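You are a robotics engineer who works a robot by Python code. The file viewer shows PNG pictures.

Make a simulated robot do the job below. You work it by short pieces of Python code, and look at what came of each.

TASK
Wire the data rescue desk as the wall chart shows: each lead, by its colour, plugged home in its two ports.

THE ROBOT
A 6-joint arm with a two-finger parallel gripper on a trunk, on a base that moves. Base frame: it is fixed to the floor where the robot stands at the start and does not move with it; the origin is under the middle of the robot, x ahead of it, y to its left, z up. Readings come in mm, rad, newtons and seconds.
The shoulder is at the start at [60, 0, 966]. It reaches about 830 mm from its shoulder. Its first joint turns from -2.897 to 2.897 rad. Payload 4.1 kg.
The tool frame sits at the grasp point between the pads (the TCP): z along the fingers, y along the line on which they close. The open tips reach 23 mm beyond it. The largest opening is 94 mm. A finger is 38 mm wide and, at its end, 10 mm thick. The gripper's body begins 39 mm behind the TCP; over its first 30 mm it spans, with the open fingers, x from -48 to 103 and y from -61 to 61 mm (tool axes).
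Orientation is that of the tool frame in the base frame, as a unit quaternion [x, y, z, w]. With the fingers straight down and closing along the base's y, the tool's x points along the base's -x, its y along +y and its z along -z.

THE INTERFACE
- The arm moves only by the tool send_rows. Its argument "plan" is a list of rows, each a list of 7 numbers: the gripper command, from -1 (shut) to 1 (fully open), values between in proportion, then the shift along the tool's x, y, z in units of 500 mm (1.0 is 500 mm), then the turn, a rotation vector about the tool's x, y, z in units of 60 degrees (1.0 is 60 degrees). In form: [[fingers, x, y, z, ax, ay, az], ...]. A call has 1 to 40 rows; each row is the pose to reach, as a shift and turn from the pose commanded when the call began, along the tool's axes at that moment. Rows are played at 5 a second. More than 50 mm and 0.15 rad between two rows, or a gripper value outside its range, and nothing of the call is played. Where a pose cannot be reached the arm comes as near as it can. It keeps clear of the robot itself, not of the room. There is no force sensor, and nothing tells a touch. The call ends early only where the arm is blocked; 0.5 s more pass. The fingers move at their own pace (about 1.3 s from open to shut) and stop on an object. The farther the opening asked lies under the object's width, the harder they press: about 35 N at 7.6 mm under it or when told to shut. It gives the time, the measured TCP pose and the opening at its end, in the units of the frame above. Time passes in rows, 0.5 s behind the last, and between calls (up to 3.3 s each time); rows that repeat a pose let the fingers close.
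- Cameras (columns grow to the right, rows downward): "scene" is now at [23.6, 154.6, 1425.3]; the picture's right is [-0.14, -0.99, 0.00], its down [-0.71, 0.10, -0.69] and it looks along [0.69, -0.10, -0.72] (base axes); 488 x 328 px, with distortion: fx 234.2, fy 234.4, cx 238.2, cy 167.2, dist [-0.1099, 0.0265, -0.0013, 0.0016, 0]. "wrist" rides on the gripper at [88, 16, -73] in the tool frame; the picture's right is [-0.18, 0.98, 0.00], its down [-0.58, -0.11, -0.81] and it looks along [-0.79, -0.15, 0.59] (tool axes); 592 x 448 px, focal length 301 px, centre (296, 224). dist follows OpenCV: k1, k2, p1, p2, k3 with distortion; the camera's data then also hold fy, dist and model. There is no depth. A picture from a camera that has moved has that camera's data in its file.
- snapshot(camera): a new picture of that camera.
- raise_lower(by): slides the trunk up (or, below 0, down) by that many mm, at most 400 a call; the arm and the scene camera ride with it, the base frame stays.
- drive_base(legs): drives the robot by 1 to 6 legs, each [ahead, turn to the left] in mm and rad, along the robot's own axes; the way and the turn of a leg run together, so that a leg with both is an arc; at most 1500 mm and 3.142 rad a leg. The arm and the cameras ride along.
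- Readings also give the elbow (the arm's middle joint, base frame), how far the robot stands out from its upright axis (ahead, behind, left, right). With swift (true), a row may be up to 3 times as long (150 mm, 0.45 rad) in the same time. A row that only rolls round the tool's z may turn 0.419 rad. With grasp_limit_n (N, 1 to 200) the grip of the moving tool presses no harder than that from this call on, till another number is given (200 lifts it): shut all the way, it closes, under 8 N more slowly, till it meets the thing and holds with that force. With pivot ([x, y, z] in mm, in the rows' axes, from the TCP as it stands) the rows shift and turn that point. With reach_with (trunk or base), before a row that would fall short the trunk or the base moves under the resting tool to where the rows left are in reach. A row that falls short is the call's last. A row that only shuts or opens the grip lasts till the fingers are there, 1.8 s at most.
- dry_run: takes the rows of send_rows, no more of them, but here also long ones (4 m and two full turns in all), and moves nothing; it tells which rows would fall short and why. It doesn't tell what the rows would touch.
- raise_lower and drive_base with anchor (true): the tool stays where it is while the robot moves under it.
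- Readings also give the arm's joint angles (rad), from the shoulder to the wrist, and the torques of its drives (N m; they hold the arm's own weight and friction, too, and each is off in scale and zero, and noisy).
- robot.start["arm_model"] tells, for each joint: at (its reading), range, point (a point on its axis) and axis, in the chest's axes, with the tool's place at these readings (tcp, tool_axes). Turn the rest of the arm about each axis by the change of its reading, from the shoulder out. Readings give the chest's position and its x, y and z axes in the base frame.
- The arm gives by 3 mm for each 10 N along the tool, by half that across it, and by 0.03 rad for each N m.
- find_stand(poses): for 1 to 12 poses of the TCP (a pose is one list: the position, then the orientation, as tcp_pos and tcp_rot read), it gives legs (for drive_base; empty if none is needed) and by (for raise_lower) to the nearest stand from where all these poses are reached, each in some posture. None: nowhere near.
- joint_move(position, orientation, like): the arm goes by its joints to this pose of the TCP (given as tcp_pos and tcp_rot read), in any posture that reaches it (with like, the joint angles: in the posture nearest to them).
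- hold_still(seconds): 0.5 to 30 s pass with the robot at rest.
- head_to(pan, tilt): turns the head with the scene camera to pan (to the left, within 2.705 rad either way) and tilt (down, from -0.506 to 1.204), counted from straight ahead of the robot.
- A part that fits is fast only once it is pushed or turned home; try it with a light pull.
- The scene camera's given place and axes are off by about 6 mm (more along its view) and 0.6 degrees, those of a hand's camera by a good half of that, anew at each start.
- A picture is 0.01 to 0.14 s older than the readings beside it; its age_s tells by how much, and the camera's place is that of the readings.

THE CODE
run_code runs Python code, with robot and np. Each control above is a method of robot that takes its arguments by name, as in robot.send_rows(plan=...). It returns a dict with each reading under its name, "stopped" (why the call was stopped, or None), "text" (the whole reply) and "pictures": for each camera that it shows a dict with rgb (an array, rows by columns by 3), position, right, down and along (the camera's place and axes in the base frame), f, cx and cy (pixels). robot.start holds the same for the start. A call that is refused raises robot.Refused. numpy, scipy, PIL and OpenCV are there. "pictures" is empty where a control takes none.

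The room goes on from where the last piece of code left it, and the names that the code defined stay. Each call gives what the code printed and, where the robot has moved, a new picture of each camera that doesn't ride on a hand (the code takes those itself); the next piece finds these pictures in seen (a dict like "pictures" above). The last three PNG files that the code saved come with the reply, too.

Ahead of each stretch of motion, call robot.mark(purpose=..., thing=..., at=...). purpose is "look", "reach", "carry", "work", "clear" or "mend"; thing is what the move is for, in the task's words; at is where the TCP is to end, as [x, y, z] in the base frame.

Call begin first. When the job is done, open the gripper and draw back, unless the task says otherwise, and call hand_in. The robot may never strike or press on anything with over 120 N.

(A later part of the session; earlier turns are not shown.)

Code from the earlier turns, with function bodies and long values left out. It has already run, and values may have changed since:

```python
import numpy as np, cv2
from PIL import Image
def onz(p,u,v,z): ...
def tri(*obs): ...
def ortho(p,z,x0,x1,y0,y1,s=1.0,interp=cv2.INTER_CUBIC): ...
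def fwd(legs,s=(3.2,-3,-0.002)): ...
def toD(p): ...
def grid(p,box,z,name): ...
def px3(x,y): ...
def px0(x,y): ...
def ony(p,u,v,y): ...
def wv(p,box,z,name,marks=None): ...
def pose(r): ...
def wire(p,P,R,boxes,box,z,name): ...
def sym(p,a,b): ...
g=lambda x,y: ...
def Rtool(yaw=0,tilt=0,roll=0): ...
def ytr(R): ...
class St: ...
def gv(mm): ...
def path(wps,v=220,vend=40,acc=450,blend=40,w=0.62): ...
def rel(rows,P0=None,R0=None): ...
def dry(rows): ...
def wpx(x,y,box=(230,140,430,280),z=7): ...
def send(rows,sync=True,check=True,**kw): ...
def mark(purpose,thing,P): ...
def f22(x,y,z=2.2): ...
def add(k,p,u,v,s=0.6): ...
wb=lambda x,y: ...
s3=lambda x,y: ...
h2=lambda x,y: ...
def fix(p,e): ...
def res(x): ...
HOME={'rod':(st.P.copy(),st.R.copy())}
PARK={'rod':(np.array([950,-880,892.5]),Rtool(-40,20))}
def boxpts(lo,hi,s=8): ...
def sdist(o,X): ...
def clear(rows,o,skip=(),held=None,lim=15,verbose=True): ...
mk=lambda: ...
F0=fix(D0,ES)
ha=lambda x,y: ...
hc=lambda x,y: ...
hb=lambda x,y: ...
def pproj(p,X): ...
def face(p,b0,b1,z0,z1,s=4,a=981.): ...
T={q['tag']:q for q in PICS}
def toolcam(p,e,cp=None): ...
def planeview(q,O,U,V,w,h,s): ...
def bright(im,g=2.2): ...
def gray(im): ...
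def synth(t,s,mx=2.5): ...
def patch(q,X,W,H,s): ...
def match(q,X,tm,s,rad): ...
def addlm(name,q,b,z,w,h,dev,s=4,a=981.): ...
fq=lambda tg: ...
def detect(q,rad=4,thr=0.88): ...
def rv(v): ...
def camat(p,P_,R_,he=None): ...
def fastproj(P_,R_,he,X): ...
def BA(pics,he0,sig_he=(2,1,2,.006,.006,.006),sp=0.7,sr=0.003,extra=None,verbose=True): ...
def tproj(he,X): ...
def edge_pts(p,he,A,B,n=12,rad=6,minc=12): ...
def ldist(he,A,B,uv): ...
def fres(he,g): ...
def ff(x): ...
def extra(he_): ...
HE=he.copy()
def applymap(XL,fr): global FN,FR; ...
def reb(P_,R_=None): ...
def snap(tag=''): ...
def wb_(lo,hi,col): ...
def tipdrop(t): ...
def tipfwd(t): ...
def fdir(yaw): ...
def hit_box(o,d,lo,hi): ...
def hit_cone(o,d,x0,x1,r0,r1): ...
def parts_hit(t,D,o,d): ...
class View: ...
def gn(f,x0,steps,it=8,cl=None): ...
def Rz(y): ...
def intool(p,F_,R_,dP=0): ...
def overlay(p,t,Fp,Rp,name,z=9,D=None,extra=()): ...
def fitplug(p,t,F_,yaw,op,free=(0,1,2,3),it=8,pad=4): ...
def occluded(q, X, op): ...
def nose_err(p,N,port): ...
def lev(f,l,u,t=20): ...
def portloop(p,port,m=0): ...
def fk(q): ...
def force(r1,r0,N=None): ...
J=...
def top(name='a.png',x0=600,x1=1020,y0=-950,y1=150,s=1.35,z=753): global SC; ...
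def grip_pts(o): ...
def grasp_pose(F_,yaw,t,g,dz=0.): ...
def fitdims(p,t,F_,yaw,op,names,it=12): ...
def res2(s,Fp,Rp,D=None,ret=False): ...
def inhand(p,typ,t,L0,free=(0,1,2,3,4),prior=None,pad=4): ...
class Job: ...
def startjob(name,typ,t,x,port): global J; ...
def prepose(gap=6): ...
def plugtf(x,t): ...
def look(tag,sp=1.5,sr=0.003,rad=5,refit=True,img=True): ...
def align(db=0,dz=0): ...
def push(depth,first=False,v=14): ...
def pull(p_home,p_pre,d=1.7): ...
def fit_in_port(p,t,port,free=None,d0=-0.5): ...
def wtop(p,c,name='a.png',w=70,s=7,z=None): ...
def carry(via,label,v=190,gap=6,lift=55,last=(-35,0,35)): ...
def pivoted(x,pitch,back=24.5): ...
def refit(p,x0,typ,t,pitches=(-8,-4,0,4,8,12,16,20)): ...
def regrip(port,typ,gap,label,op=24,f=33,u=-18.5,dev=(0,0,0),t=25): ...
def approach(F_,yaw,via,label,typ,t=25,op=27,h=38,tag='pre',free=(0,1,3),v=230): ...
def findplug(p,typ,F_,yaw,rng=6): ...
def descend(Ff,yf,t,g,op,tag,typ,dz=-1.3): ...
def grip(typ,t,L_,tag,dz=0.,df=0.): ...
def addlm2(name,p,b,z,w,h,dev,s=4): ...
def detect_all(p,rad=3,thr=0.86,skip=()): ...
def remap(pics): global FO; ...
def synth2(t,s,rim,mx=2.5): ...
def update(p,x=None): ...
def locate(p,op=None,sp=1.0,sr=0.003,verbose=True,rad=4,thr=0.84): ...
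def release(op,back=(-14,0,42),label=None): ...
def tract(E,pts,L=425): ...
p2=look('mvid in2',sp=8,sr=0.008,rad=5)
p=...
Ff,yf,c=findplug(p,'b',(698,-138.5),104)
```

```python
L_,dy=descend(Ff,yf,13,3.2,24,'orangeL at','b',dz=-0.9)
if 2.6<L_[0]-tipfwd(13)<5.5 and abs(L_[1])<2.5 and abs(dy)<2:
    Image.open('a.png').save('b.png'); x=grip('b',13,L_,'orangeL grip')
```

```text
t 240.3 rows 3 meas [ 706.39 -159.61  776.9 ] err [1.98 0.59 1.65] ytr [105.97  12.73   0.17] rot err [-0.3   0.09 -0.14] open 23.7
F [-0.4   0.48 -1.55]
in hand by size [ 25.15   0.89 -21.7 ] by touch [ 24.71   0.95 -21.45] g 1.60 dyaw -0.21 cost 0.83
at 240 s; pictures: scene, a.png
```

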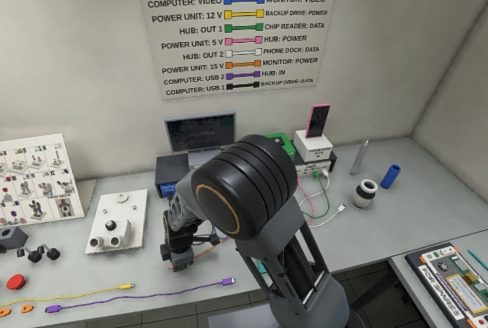

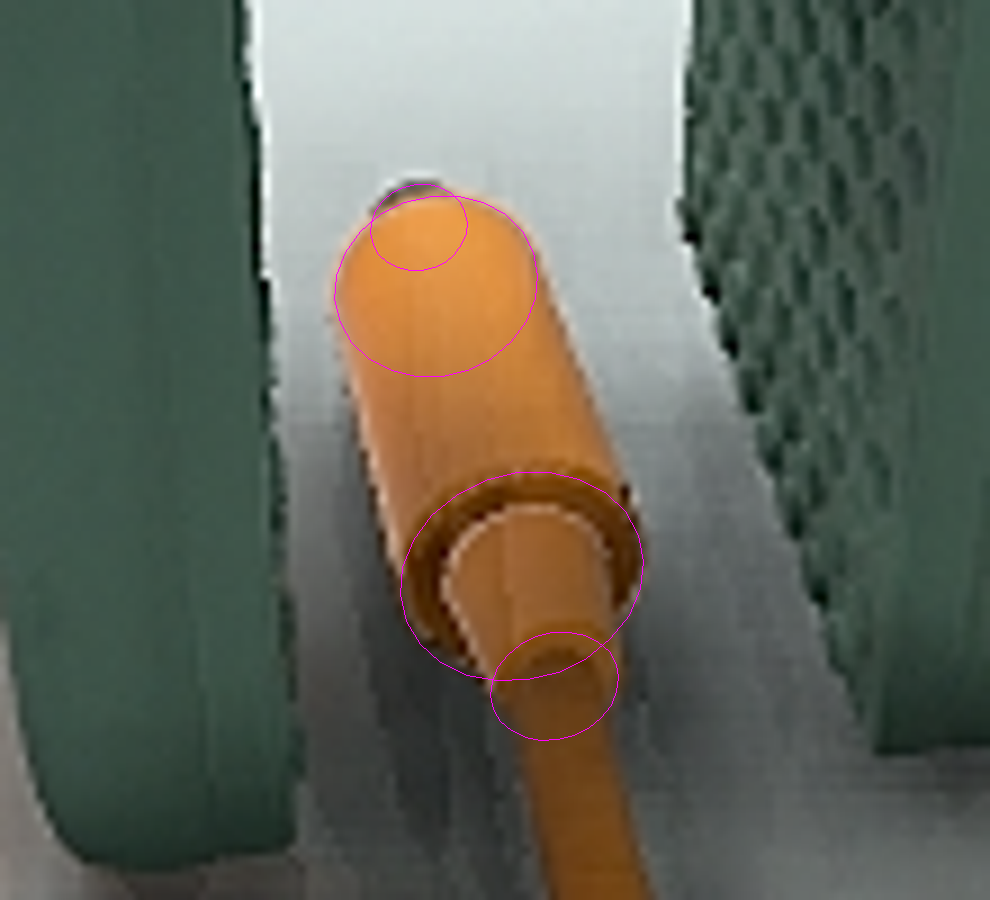

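```python
x=grip('b',13,L_,'orangeL grip',dz=0.1,df=-1.8)
```

```text
t 241.0 rows 1 meas [ 704.66 -162.19  776.3 ] err [0.66 0.01 0.95] ytr [105.97  12.73   0.17] rot err [-0.3   0.09 -0.14] open 10.2
F [ 0.03 -0.65  1.62]
fit [ 27.38   0.08 -21.45   0.     0.  ] c 1.13
at 241 s; pictures: scene, a.png
```

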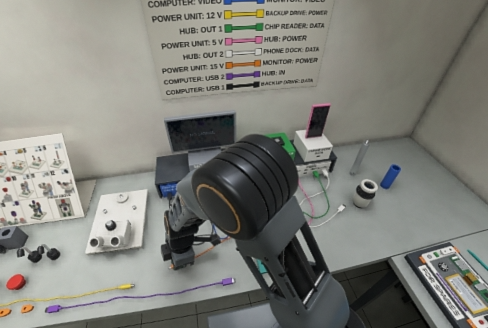

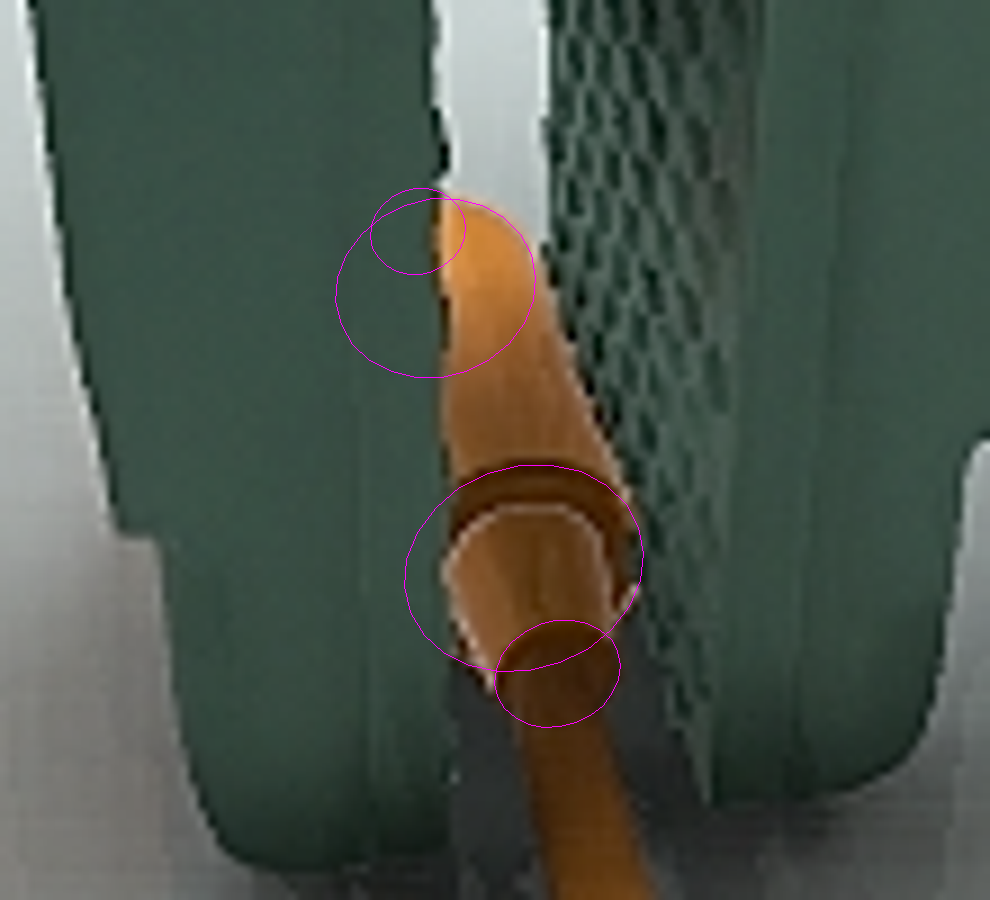

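```python
startjob('orange','b',13,[27.2,0.05,-21.45,0,0],'mpow')
p=carry([((740,-310,865),55),((845,-330,888),8)],'orange lead to MONITOR POWER',lift=45,last=(-32,-3,6),v=180)
top('c.png',600,1020,-600,240,1.6)
```

```text
near: {('fing', 'table'): (4.3, 1)}
t 245.4 rows 20 meas [ 937.44 -305.35  873.4 ] err [ 0.64 -0.42  0.12] ytr [ 0.1  12.93  0.05] rot err [0.05 0.07 0.1 ] open 10.3
located mpow pre 21 rms 0.13 dev [-0.74  0.37  0.26] [-0.1   0.1   0.18]
in hand [ 27.2   -0.09 -20.28   0.05   3.25] c 0.91
nose-port [-6.48  0.15 -0.6 ] +- [0.13 0.05 0.04] body gap 13.58 ytr [ 0.18 12.9  -0.1 ]
at 245 s; pictures: scene, a.png, b.png, c.png
```

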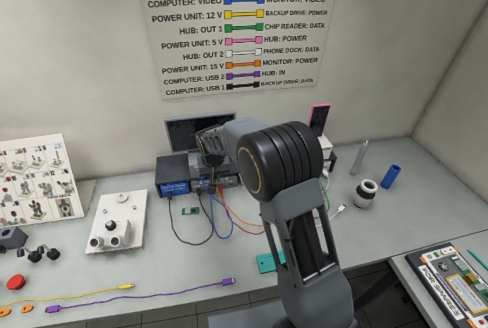

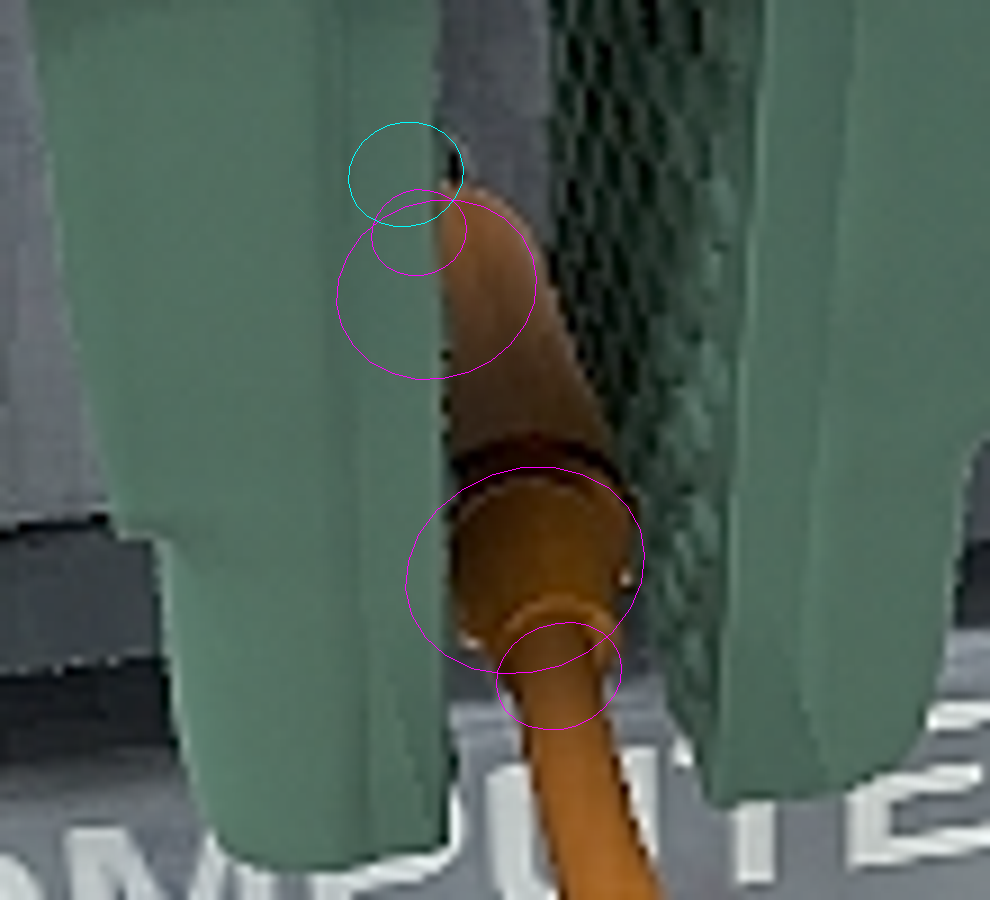

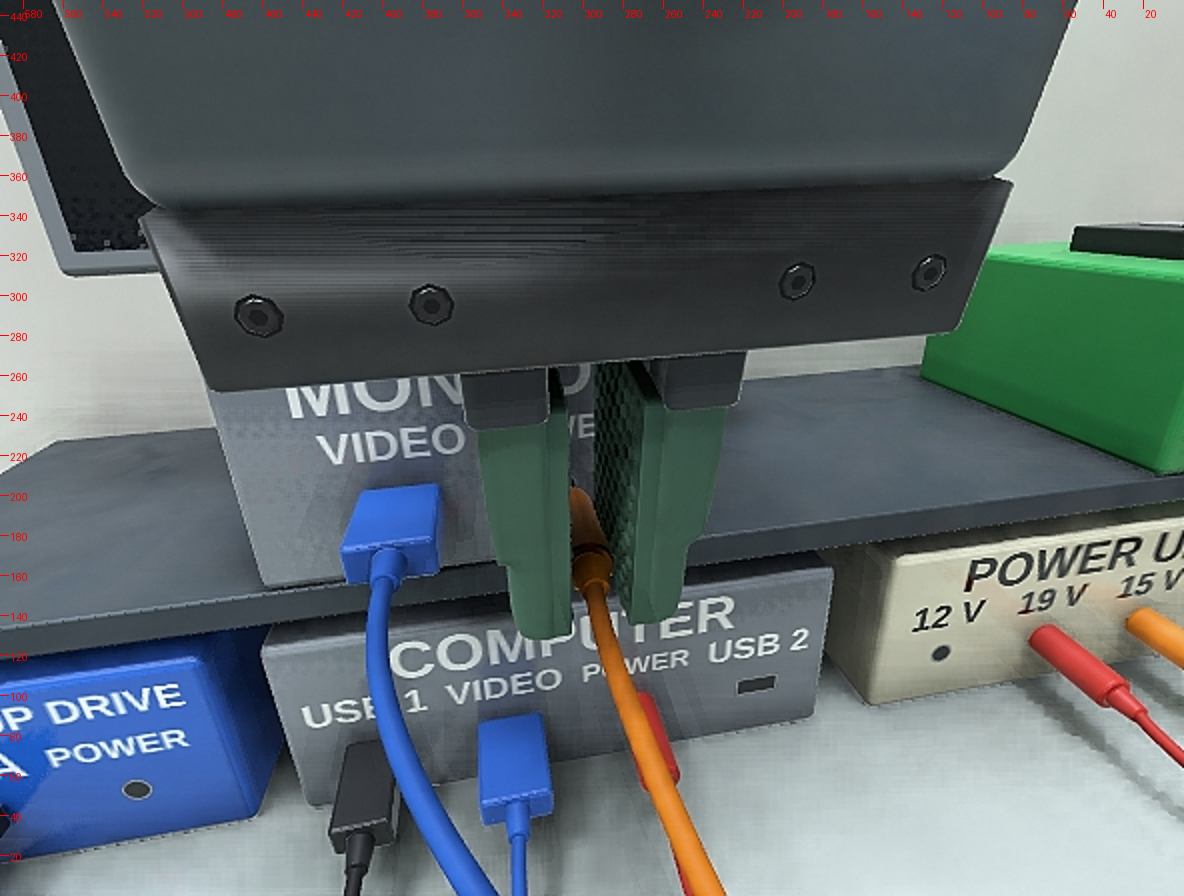

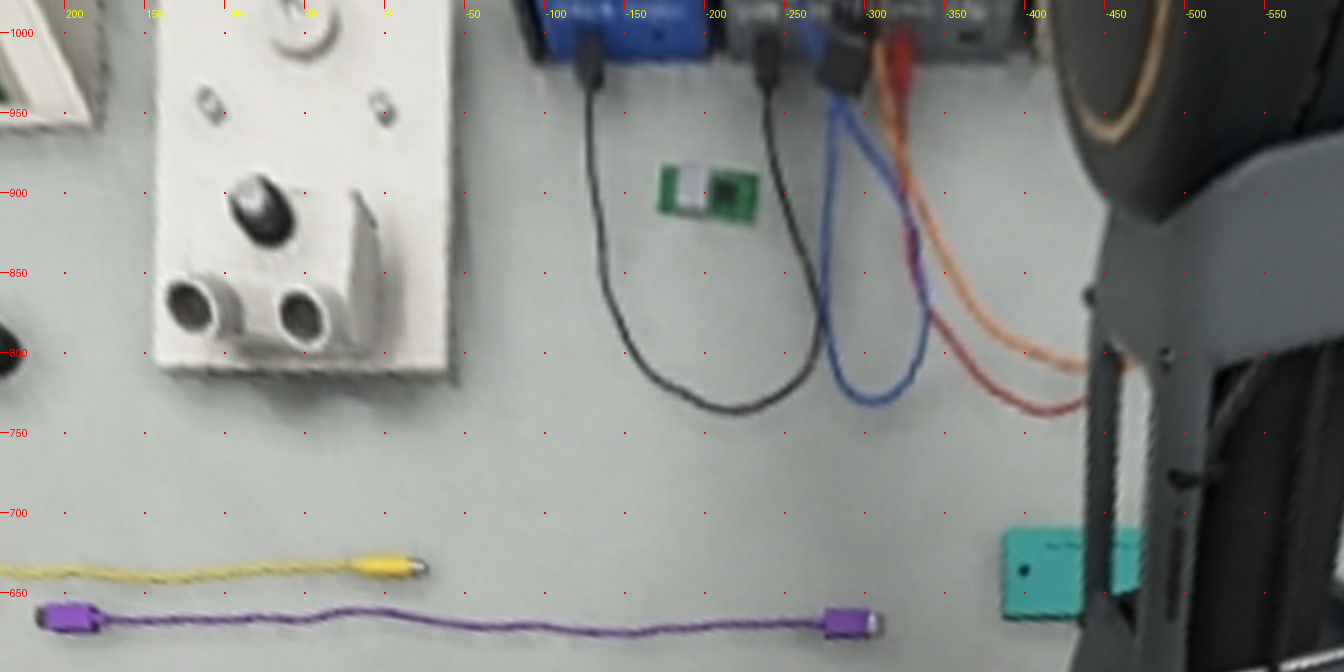

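```python
def pair(keys,box=(280,135,325,215),z=12,name='a.png',g=1.8):
    ims=[]
    for k in keys:
        q=dict(T[k]); q['c']=dict(q['c'],rgb=bright(q['c']['rgb'],g)); q['rgb']=bright(q['rgb'],g) if 'rgb' in q else None
        wv(q,box,z,name); ims.append(Image.open(name).copy())
    W=Image.new('RGB',(sum(i.width for i in ims),ims[0].height)); x0=0
    for i in ims: W.paste(i,(x0,0)); x0+=i.width
    W.save(name)
pair(['orangeL at','orangeL grip','mpow pre'])
for k in ['orangeL grip','mpow pre']:
    for x0 in ([27.2,0.05,-21.45,0,0],[29,0.05,-21.45,0,0],[27.2,0.05,-20.4,0,0]):
        print(k,inhand(T[k],'b',13,x0,free=(0,1,2,3))[:2],inhand(T[k],'b',13,x0,free=(1,2,3,4))[:2])
```

```text
orangeL grip (array([ 26.91,   0.22, -21.12,   0.13,   0.  ]), np.float64(1.136124337124903)) (array([ 27.2 ,   0.09, -21.37,  -0.08,  -0.34]), np.float64(1.1336212886249912))
orangeL grip (array([ 27.13,   0.18, -21.23,   0.18,   0.  ]), np.float64(1.1497084358270664)) (array([ 29.  ,  -0.18, -22.28,   0.03,   0.32]), np.float64(1.1750234808475453))
orangeL grip (array([ 27.07,   0.18, -21.21,   0.17,   0.  ]), np.float64(1.152500351236368)) (array([ 27.2 ,   0.11, -21.35,   0.08,  -0.24]), np.float64(1.1510400129042355))
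mpow pre (array([ 28.69,  -1.39, -22.21,  -2.19,   0.  ]), np.float64(0.9079706481304225)) (array([ 27.2 ,  -0.09, -20.28,   0.05,   3.25]), np.float64(0.913515769190158))
mpow pre (array([ 29.06,  -0.59, -21.58,  -0.64,   0.  ]), np.float64(0.8272390954459131)) (array([ 29.  ,  -1.14, -22.18,  -1.66,  -1.37]), np.float64(0.8196400745797335))
mpow pre (array([ 29.34,  -0.82, -21.86,  -1.12,   0.  ]), np.float64(0.8624223635693644)) (array([ 27.2 ,  -0.23, -20.69,  -0.74,  -0.73]), np.float64(0.8682641864761944))
at 245 s; pictures: a.png
```

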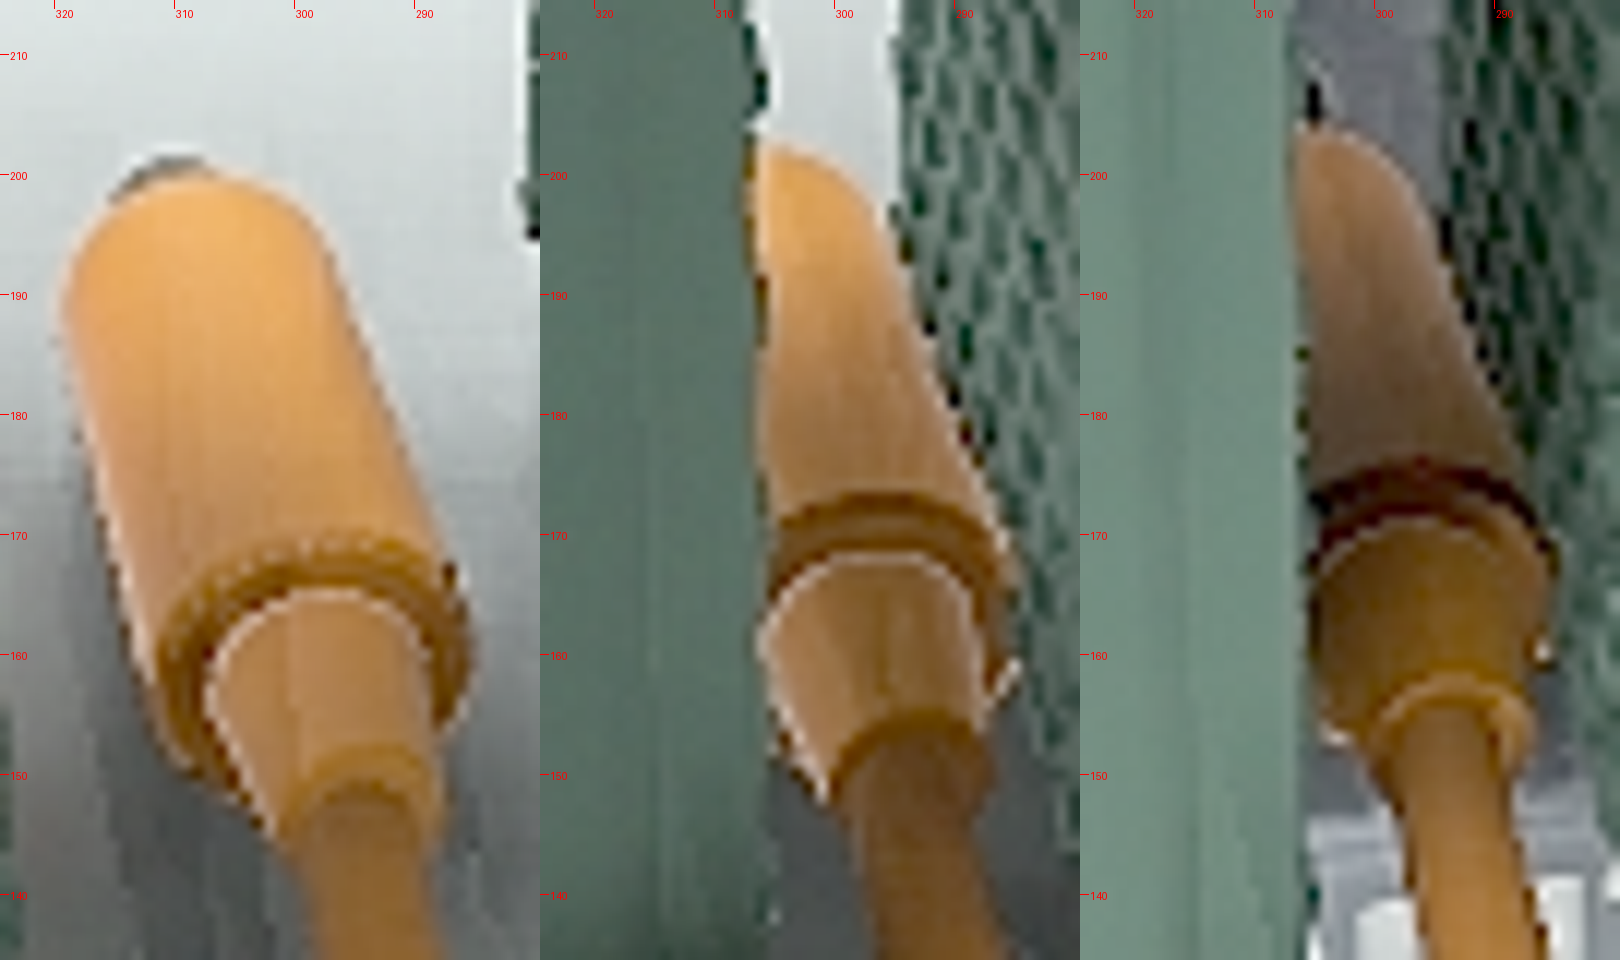

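```python
update(p,[28.7,-0.15,-21.35,-0.2,-0.6]); align(dz=-0.15); push(8,True); p1=look('mpow in1',sp=4,sr=0.006,rad=5)
```

```text
nose-port [-4.98 -0.07 -0.57] [0.13 0.05 0.04]
t 246.7 rows 5 meas [ 947.73 -304.01  873.5 ] err [-2.05  0.84 -0.21] ytr [ 0.19 12.56 -0.13] rot err [-0.13  0.44  0.19] open 10.3
cmd depth 8 F [ 8.13  0.3  -0.33]
located mpow in1 20 rms 0.13 dev [-3.74  0.21  0.94] [-0.15  0.57  0.26]
in hand [ 28.7   -0.42 -21.37  -0.24   0.03] c 0.68
nose-port [ 4.83 -0.14  0.23] +- [0.13 0.04 0.05] body gap 2.27 ytr [ 0.26 12.42 -0.15]
at 247 s; pictures: scene, b.png, a.png
```

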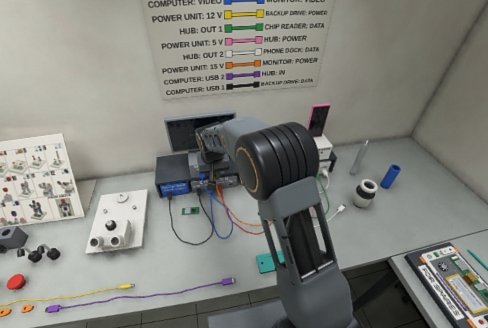

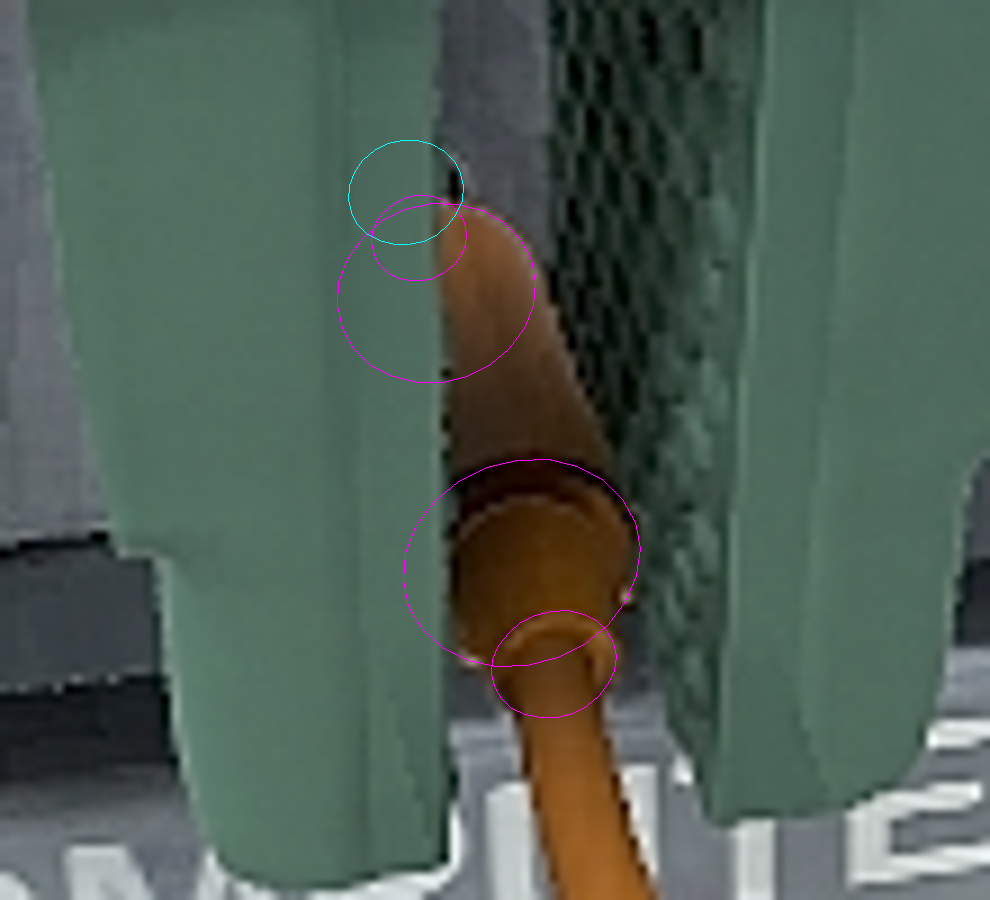

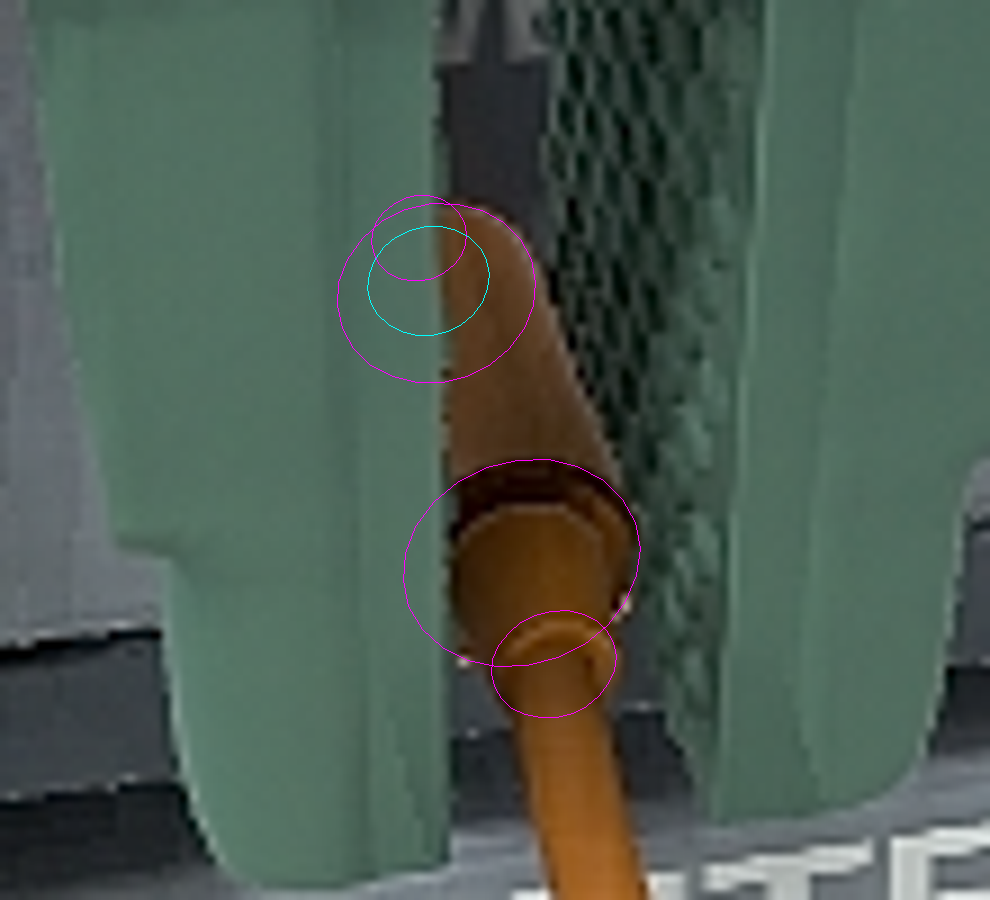

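```python
push(15.5); p2=look('mpow in2',sp=8,sr=0.008,rad=5)
if J.err[0]>5.6:
    Fp,mv=pull(p2,J.pre,d=2.2)
    if mv<1.2:
        p=release(22,back=(-14,0,36)); wv(p,(200,40,420,260),5,'b.png'); top('c.png',600,1020,-600,240,1.6)
```

```text
t 247.5 rows 3 meas [ 950.1  -303.87  874.1 ] err [-7.18  0.98  0.39] ytr [ 0.06 11.74 -0.1 ] rot err [-0.1   1.26  0.06] open 10.2
cmd depth 15.5 F [20.67 -0.69  0.51]
located mpow in2 21 rms 0.14 dev [-8.8   0.23  1.  ] [-0.21  1.25  0.31]
in hand [ 28.7   -0.74 -21.56  -0.66   0.46] c 0.73
nose-port [ 7.   -0.1  -0.13] +- [0.12 0.04 0.05] body gap 0.10 ytr [ 0.31 11.75 -0.21]
t 248.6 rows 2 meas [ 950.38 -304.28  873.3 ] err [ 3.36  0.56 -0.41] ytr [-0.23 13.07  0.18] rot err [ 0.18 -0.07 -0.23] open 10.3
located mpow pull 20 rms 0.14 dev [1.2  0.26 0.27] [-0.    0.1   0.02]
pull F [-3.21 -1.78  3.19] moved back 0.26
t 249.3 rows 1 meas [ 949.37 -304.46  874.1 ] err [2.34 0.38 0.39] ytr [-0.23 13.18  0.16] rot err [ 0.16 -0.18 -0.23] open 22.0
t 250.4 rows 3 meas [ 935.64 -305.05  909.8 ] err [ 2.62 -0.2   0.09] ytr [-0.23 13.18  0.16] rot err [ 0.16 -0.18 -0.23] open 22.0
located mpow out 24 rms 0.13 dev [-0.73  0.14  0.5 ] [-0.    0.07 -0.04]
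seat ('gap 0.61 lat -0.17', 'yaw -0.2 pitch 0.8', 'c 1.12')
at 250 s; pictures: scene, a.png, b.png, c.png
```

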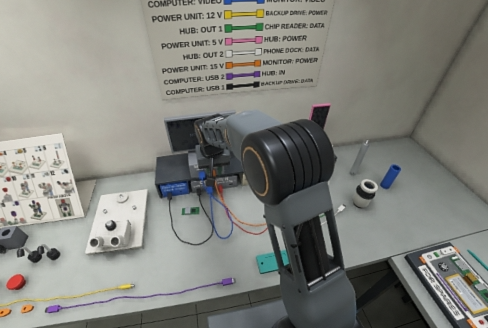

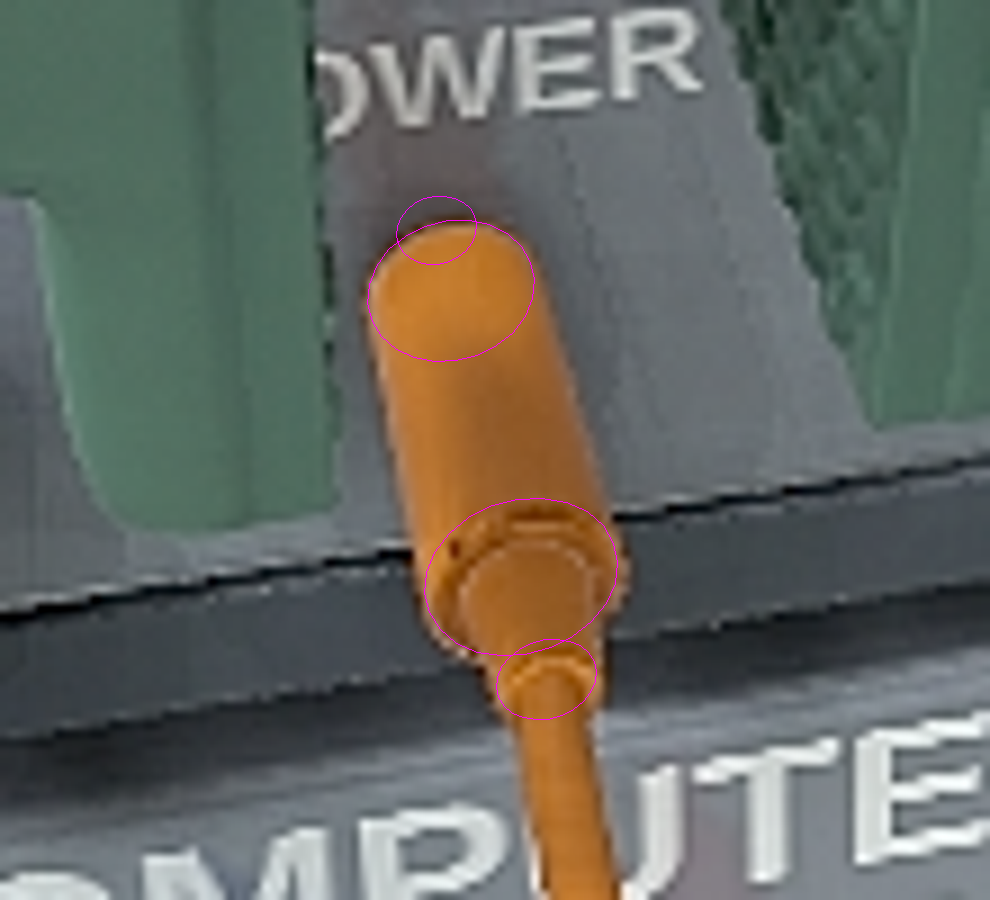

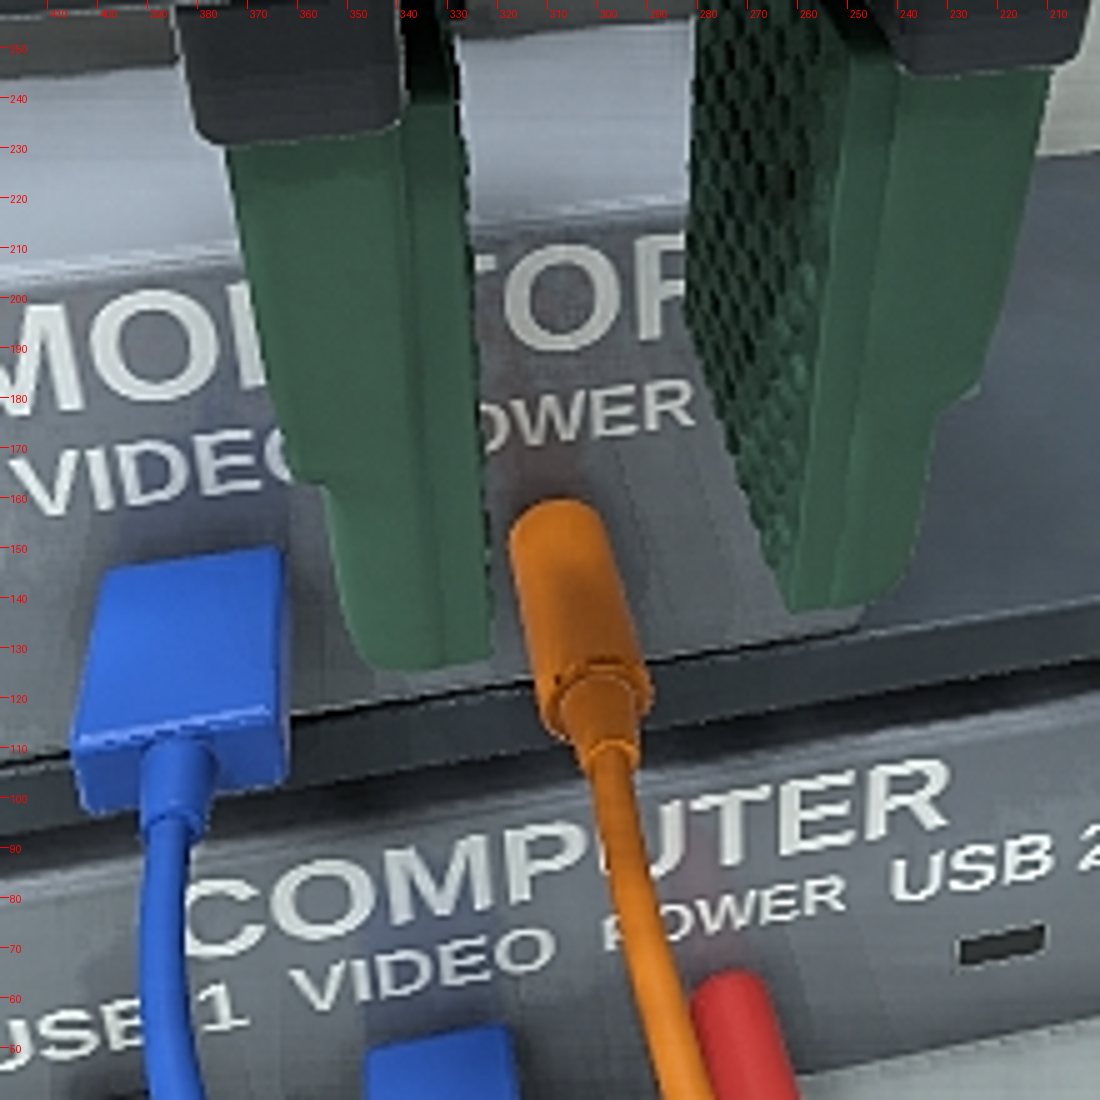

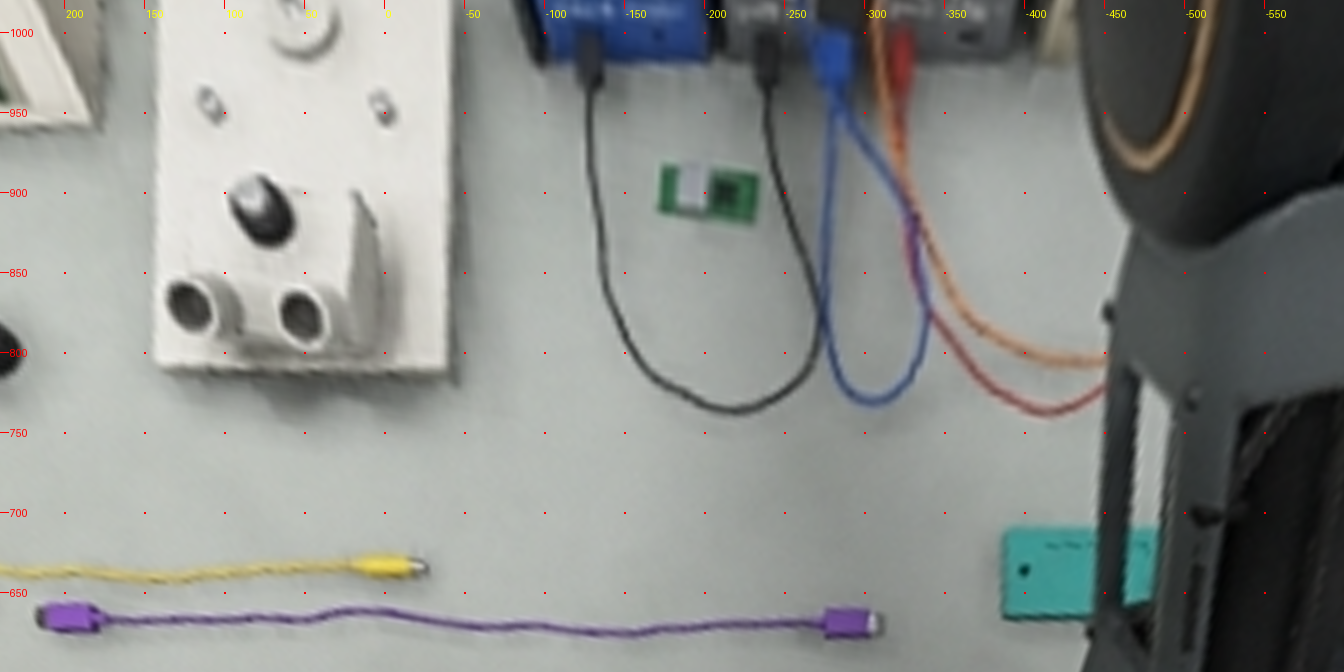

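```python
print(HOME['head'][0],ytr(HOME['head'][1]),PARK['head'][0],ytr(PARK['head'][1]))
ims=[]
for k in ['head pre','head at','head grip','head park pre','head park','tube at']:
    q=T[k]; print(k,list(q.keys()),np.round(q['position']) if 'position' in q else None)
    ims.append(Image.fromarray(bright(q['rgb'],1.3)[::-1,::-1].copy()))
W=Image.new('RGB',(592*3,448*2))
for i,im in enumerate(ims): W.paste(im,((i%3)*592,(i//3)*448))
W.save('a.png')
Image.fromarray(ortho(F0,753,760,1020,-760,-280,3)).save('b.png')
```

```text
[ 893.74 -401.47  819.72] [ 0.19  0.13 -0.12] [827.25  40.65 838.69] [90.19 -0.12 -0.13]
head pre ['position', 'right', 'down', 'along', 'f', 'cx', 'cy', 'age_s', 'rgb', 'tag', 'r', 'R', 'P', 'det', 'Pc', 'Rc', 'Pt', 'Rt'] [ 786. -383.  932.]
head at ['position', 'right', 'down', 'along', 'f', 'cx', 'cy', 'age_s', 'rgb', 'tag', 'r', 'R', 'P', 'det', 'Pc', 'Rc', 'Pt', 'Rt'] [ 808. -385.  893.]
head grip ['position', 'right', 'down', 'along', 'f', 'cx', 'cy', 'age_s', 'rgb', 'tag', 'r', 'R', 'P', 'det', 'Pc', 'Rc', 'Pt', 'Rt'] [ 809. -384.  895.]
head park pre ['position', 'right', 'down', 'along', 'f', 'cx', 'cy', 'age_s', 'rgb', 'tag', 'r', 'R', 'P'] [818. -45. 938.]
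head park ['position', 'right', 'down', 'along', 'f', 'cx', 'cy', 'age_s', 'rgb', 'tag', 'r', 'R', 'P'] [814. -47. 915.]
tube at ['position', 'right', 'down', 'along', 'f', 'cx', 'cy', 'age_s', 'rgb', 'tag', 'r', 'R', 'P', 'det', 'Pc', 'Rc', 'Pt', 'Rt'] [ 768. -544.  861.]
at 250 s; pictures: a.png, b.png
```

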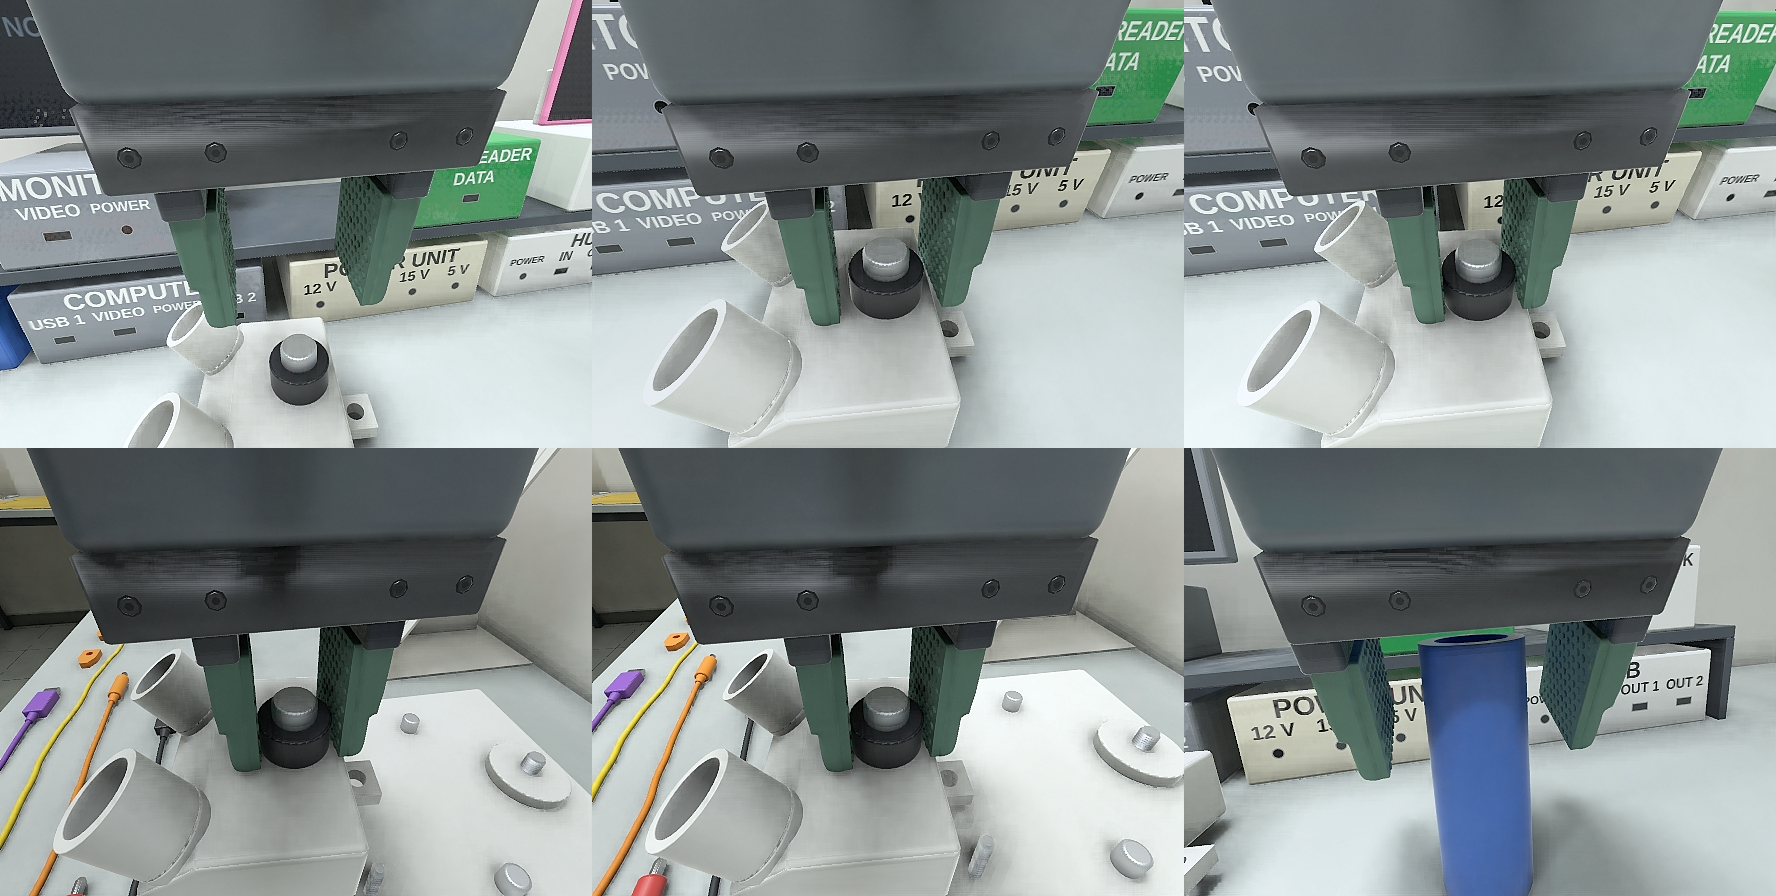

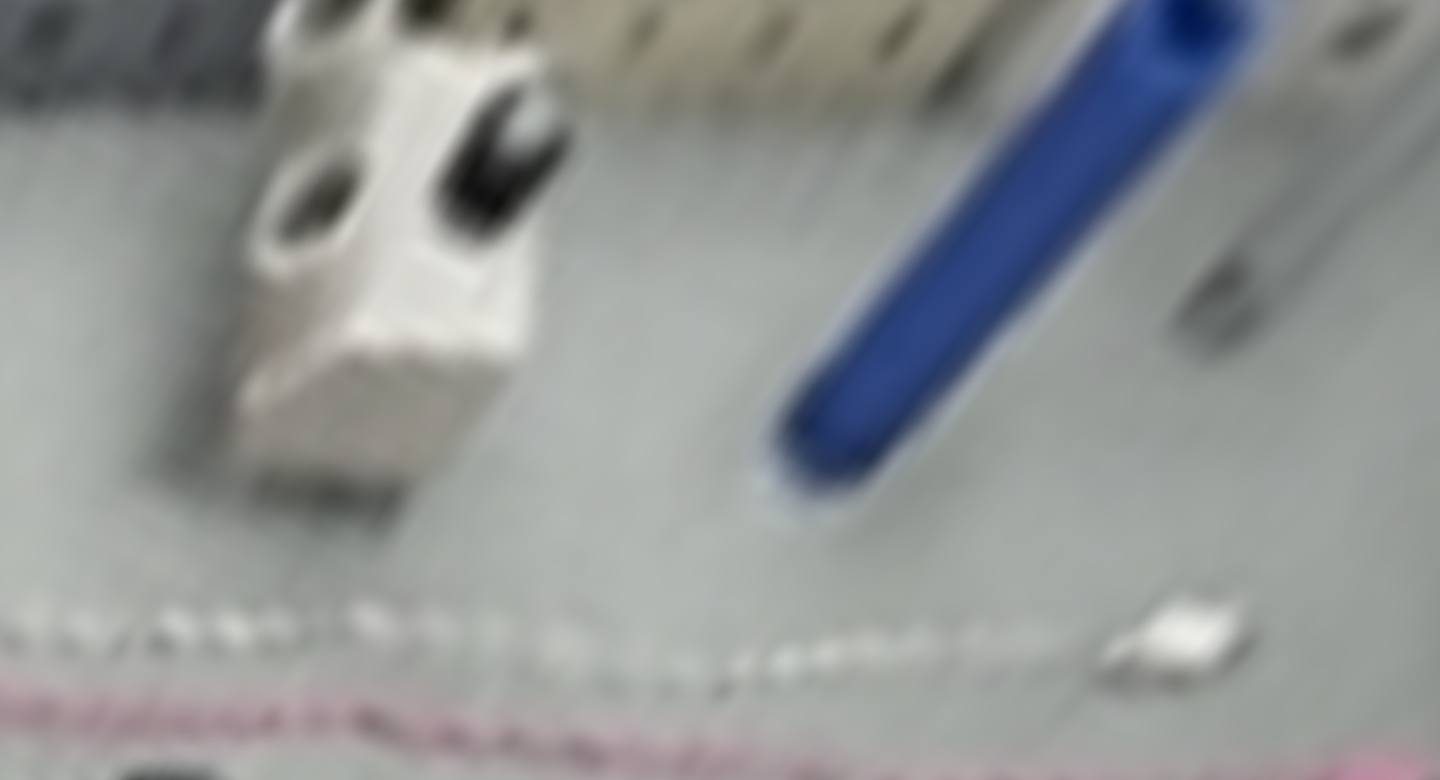

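```python
ims=[]
for k in ['redL at','blackL at','whiteL at','pinkL at','orangeL at','redL pre']:
    q=T[k]; uv=fastproj(q['Pc'],q['Rc'],HE,np.array([[808,41,775.]]))[0]; print(k,np.round(q['c']['position']),np.round(uv))
    u,v=np.round(uv).astype(int); q2=dict(q); q2['c']=dict(q['c'],rgb=bright(q['c']['rgb'],0.8)); q2['rgb']=q2['c']['rgb']
    wv(q2,(max(u-75,0),max(v-40,0),max(u-75,0)+150,max(v-40,0)+80),6,'t.png'); ims.append(Image.open('t.png').copy())
W=Image.new('RGB',(900*2,480*3))
for i,im in enumerate(ims): W.paste(im,((i%2)*900,(i//2)*480))
W.save('t.png')
```

```text
redL at [ 727. -230.  804.] [200. 255.]
blackL at [ 698. -218.  813.] [288. 267.]
whiteL at [ 786. -306.  813.] [331. 271.]
pinkL at [ 752. -372.  805.] [330. 256.]
orangeL at [ 718. -264.  825.] [169. 298.]
redL pre [ 727. -224.  841.] [205. 213.]
at 250 s; pictures: t.png
```

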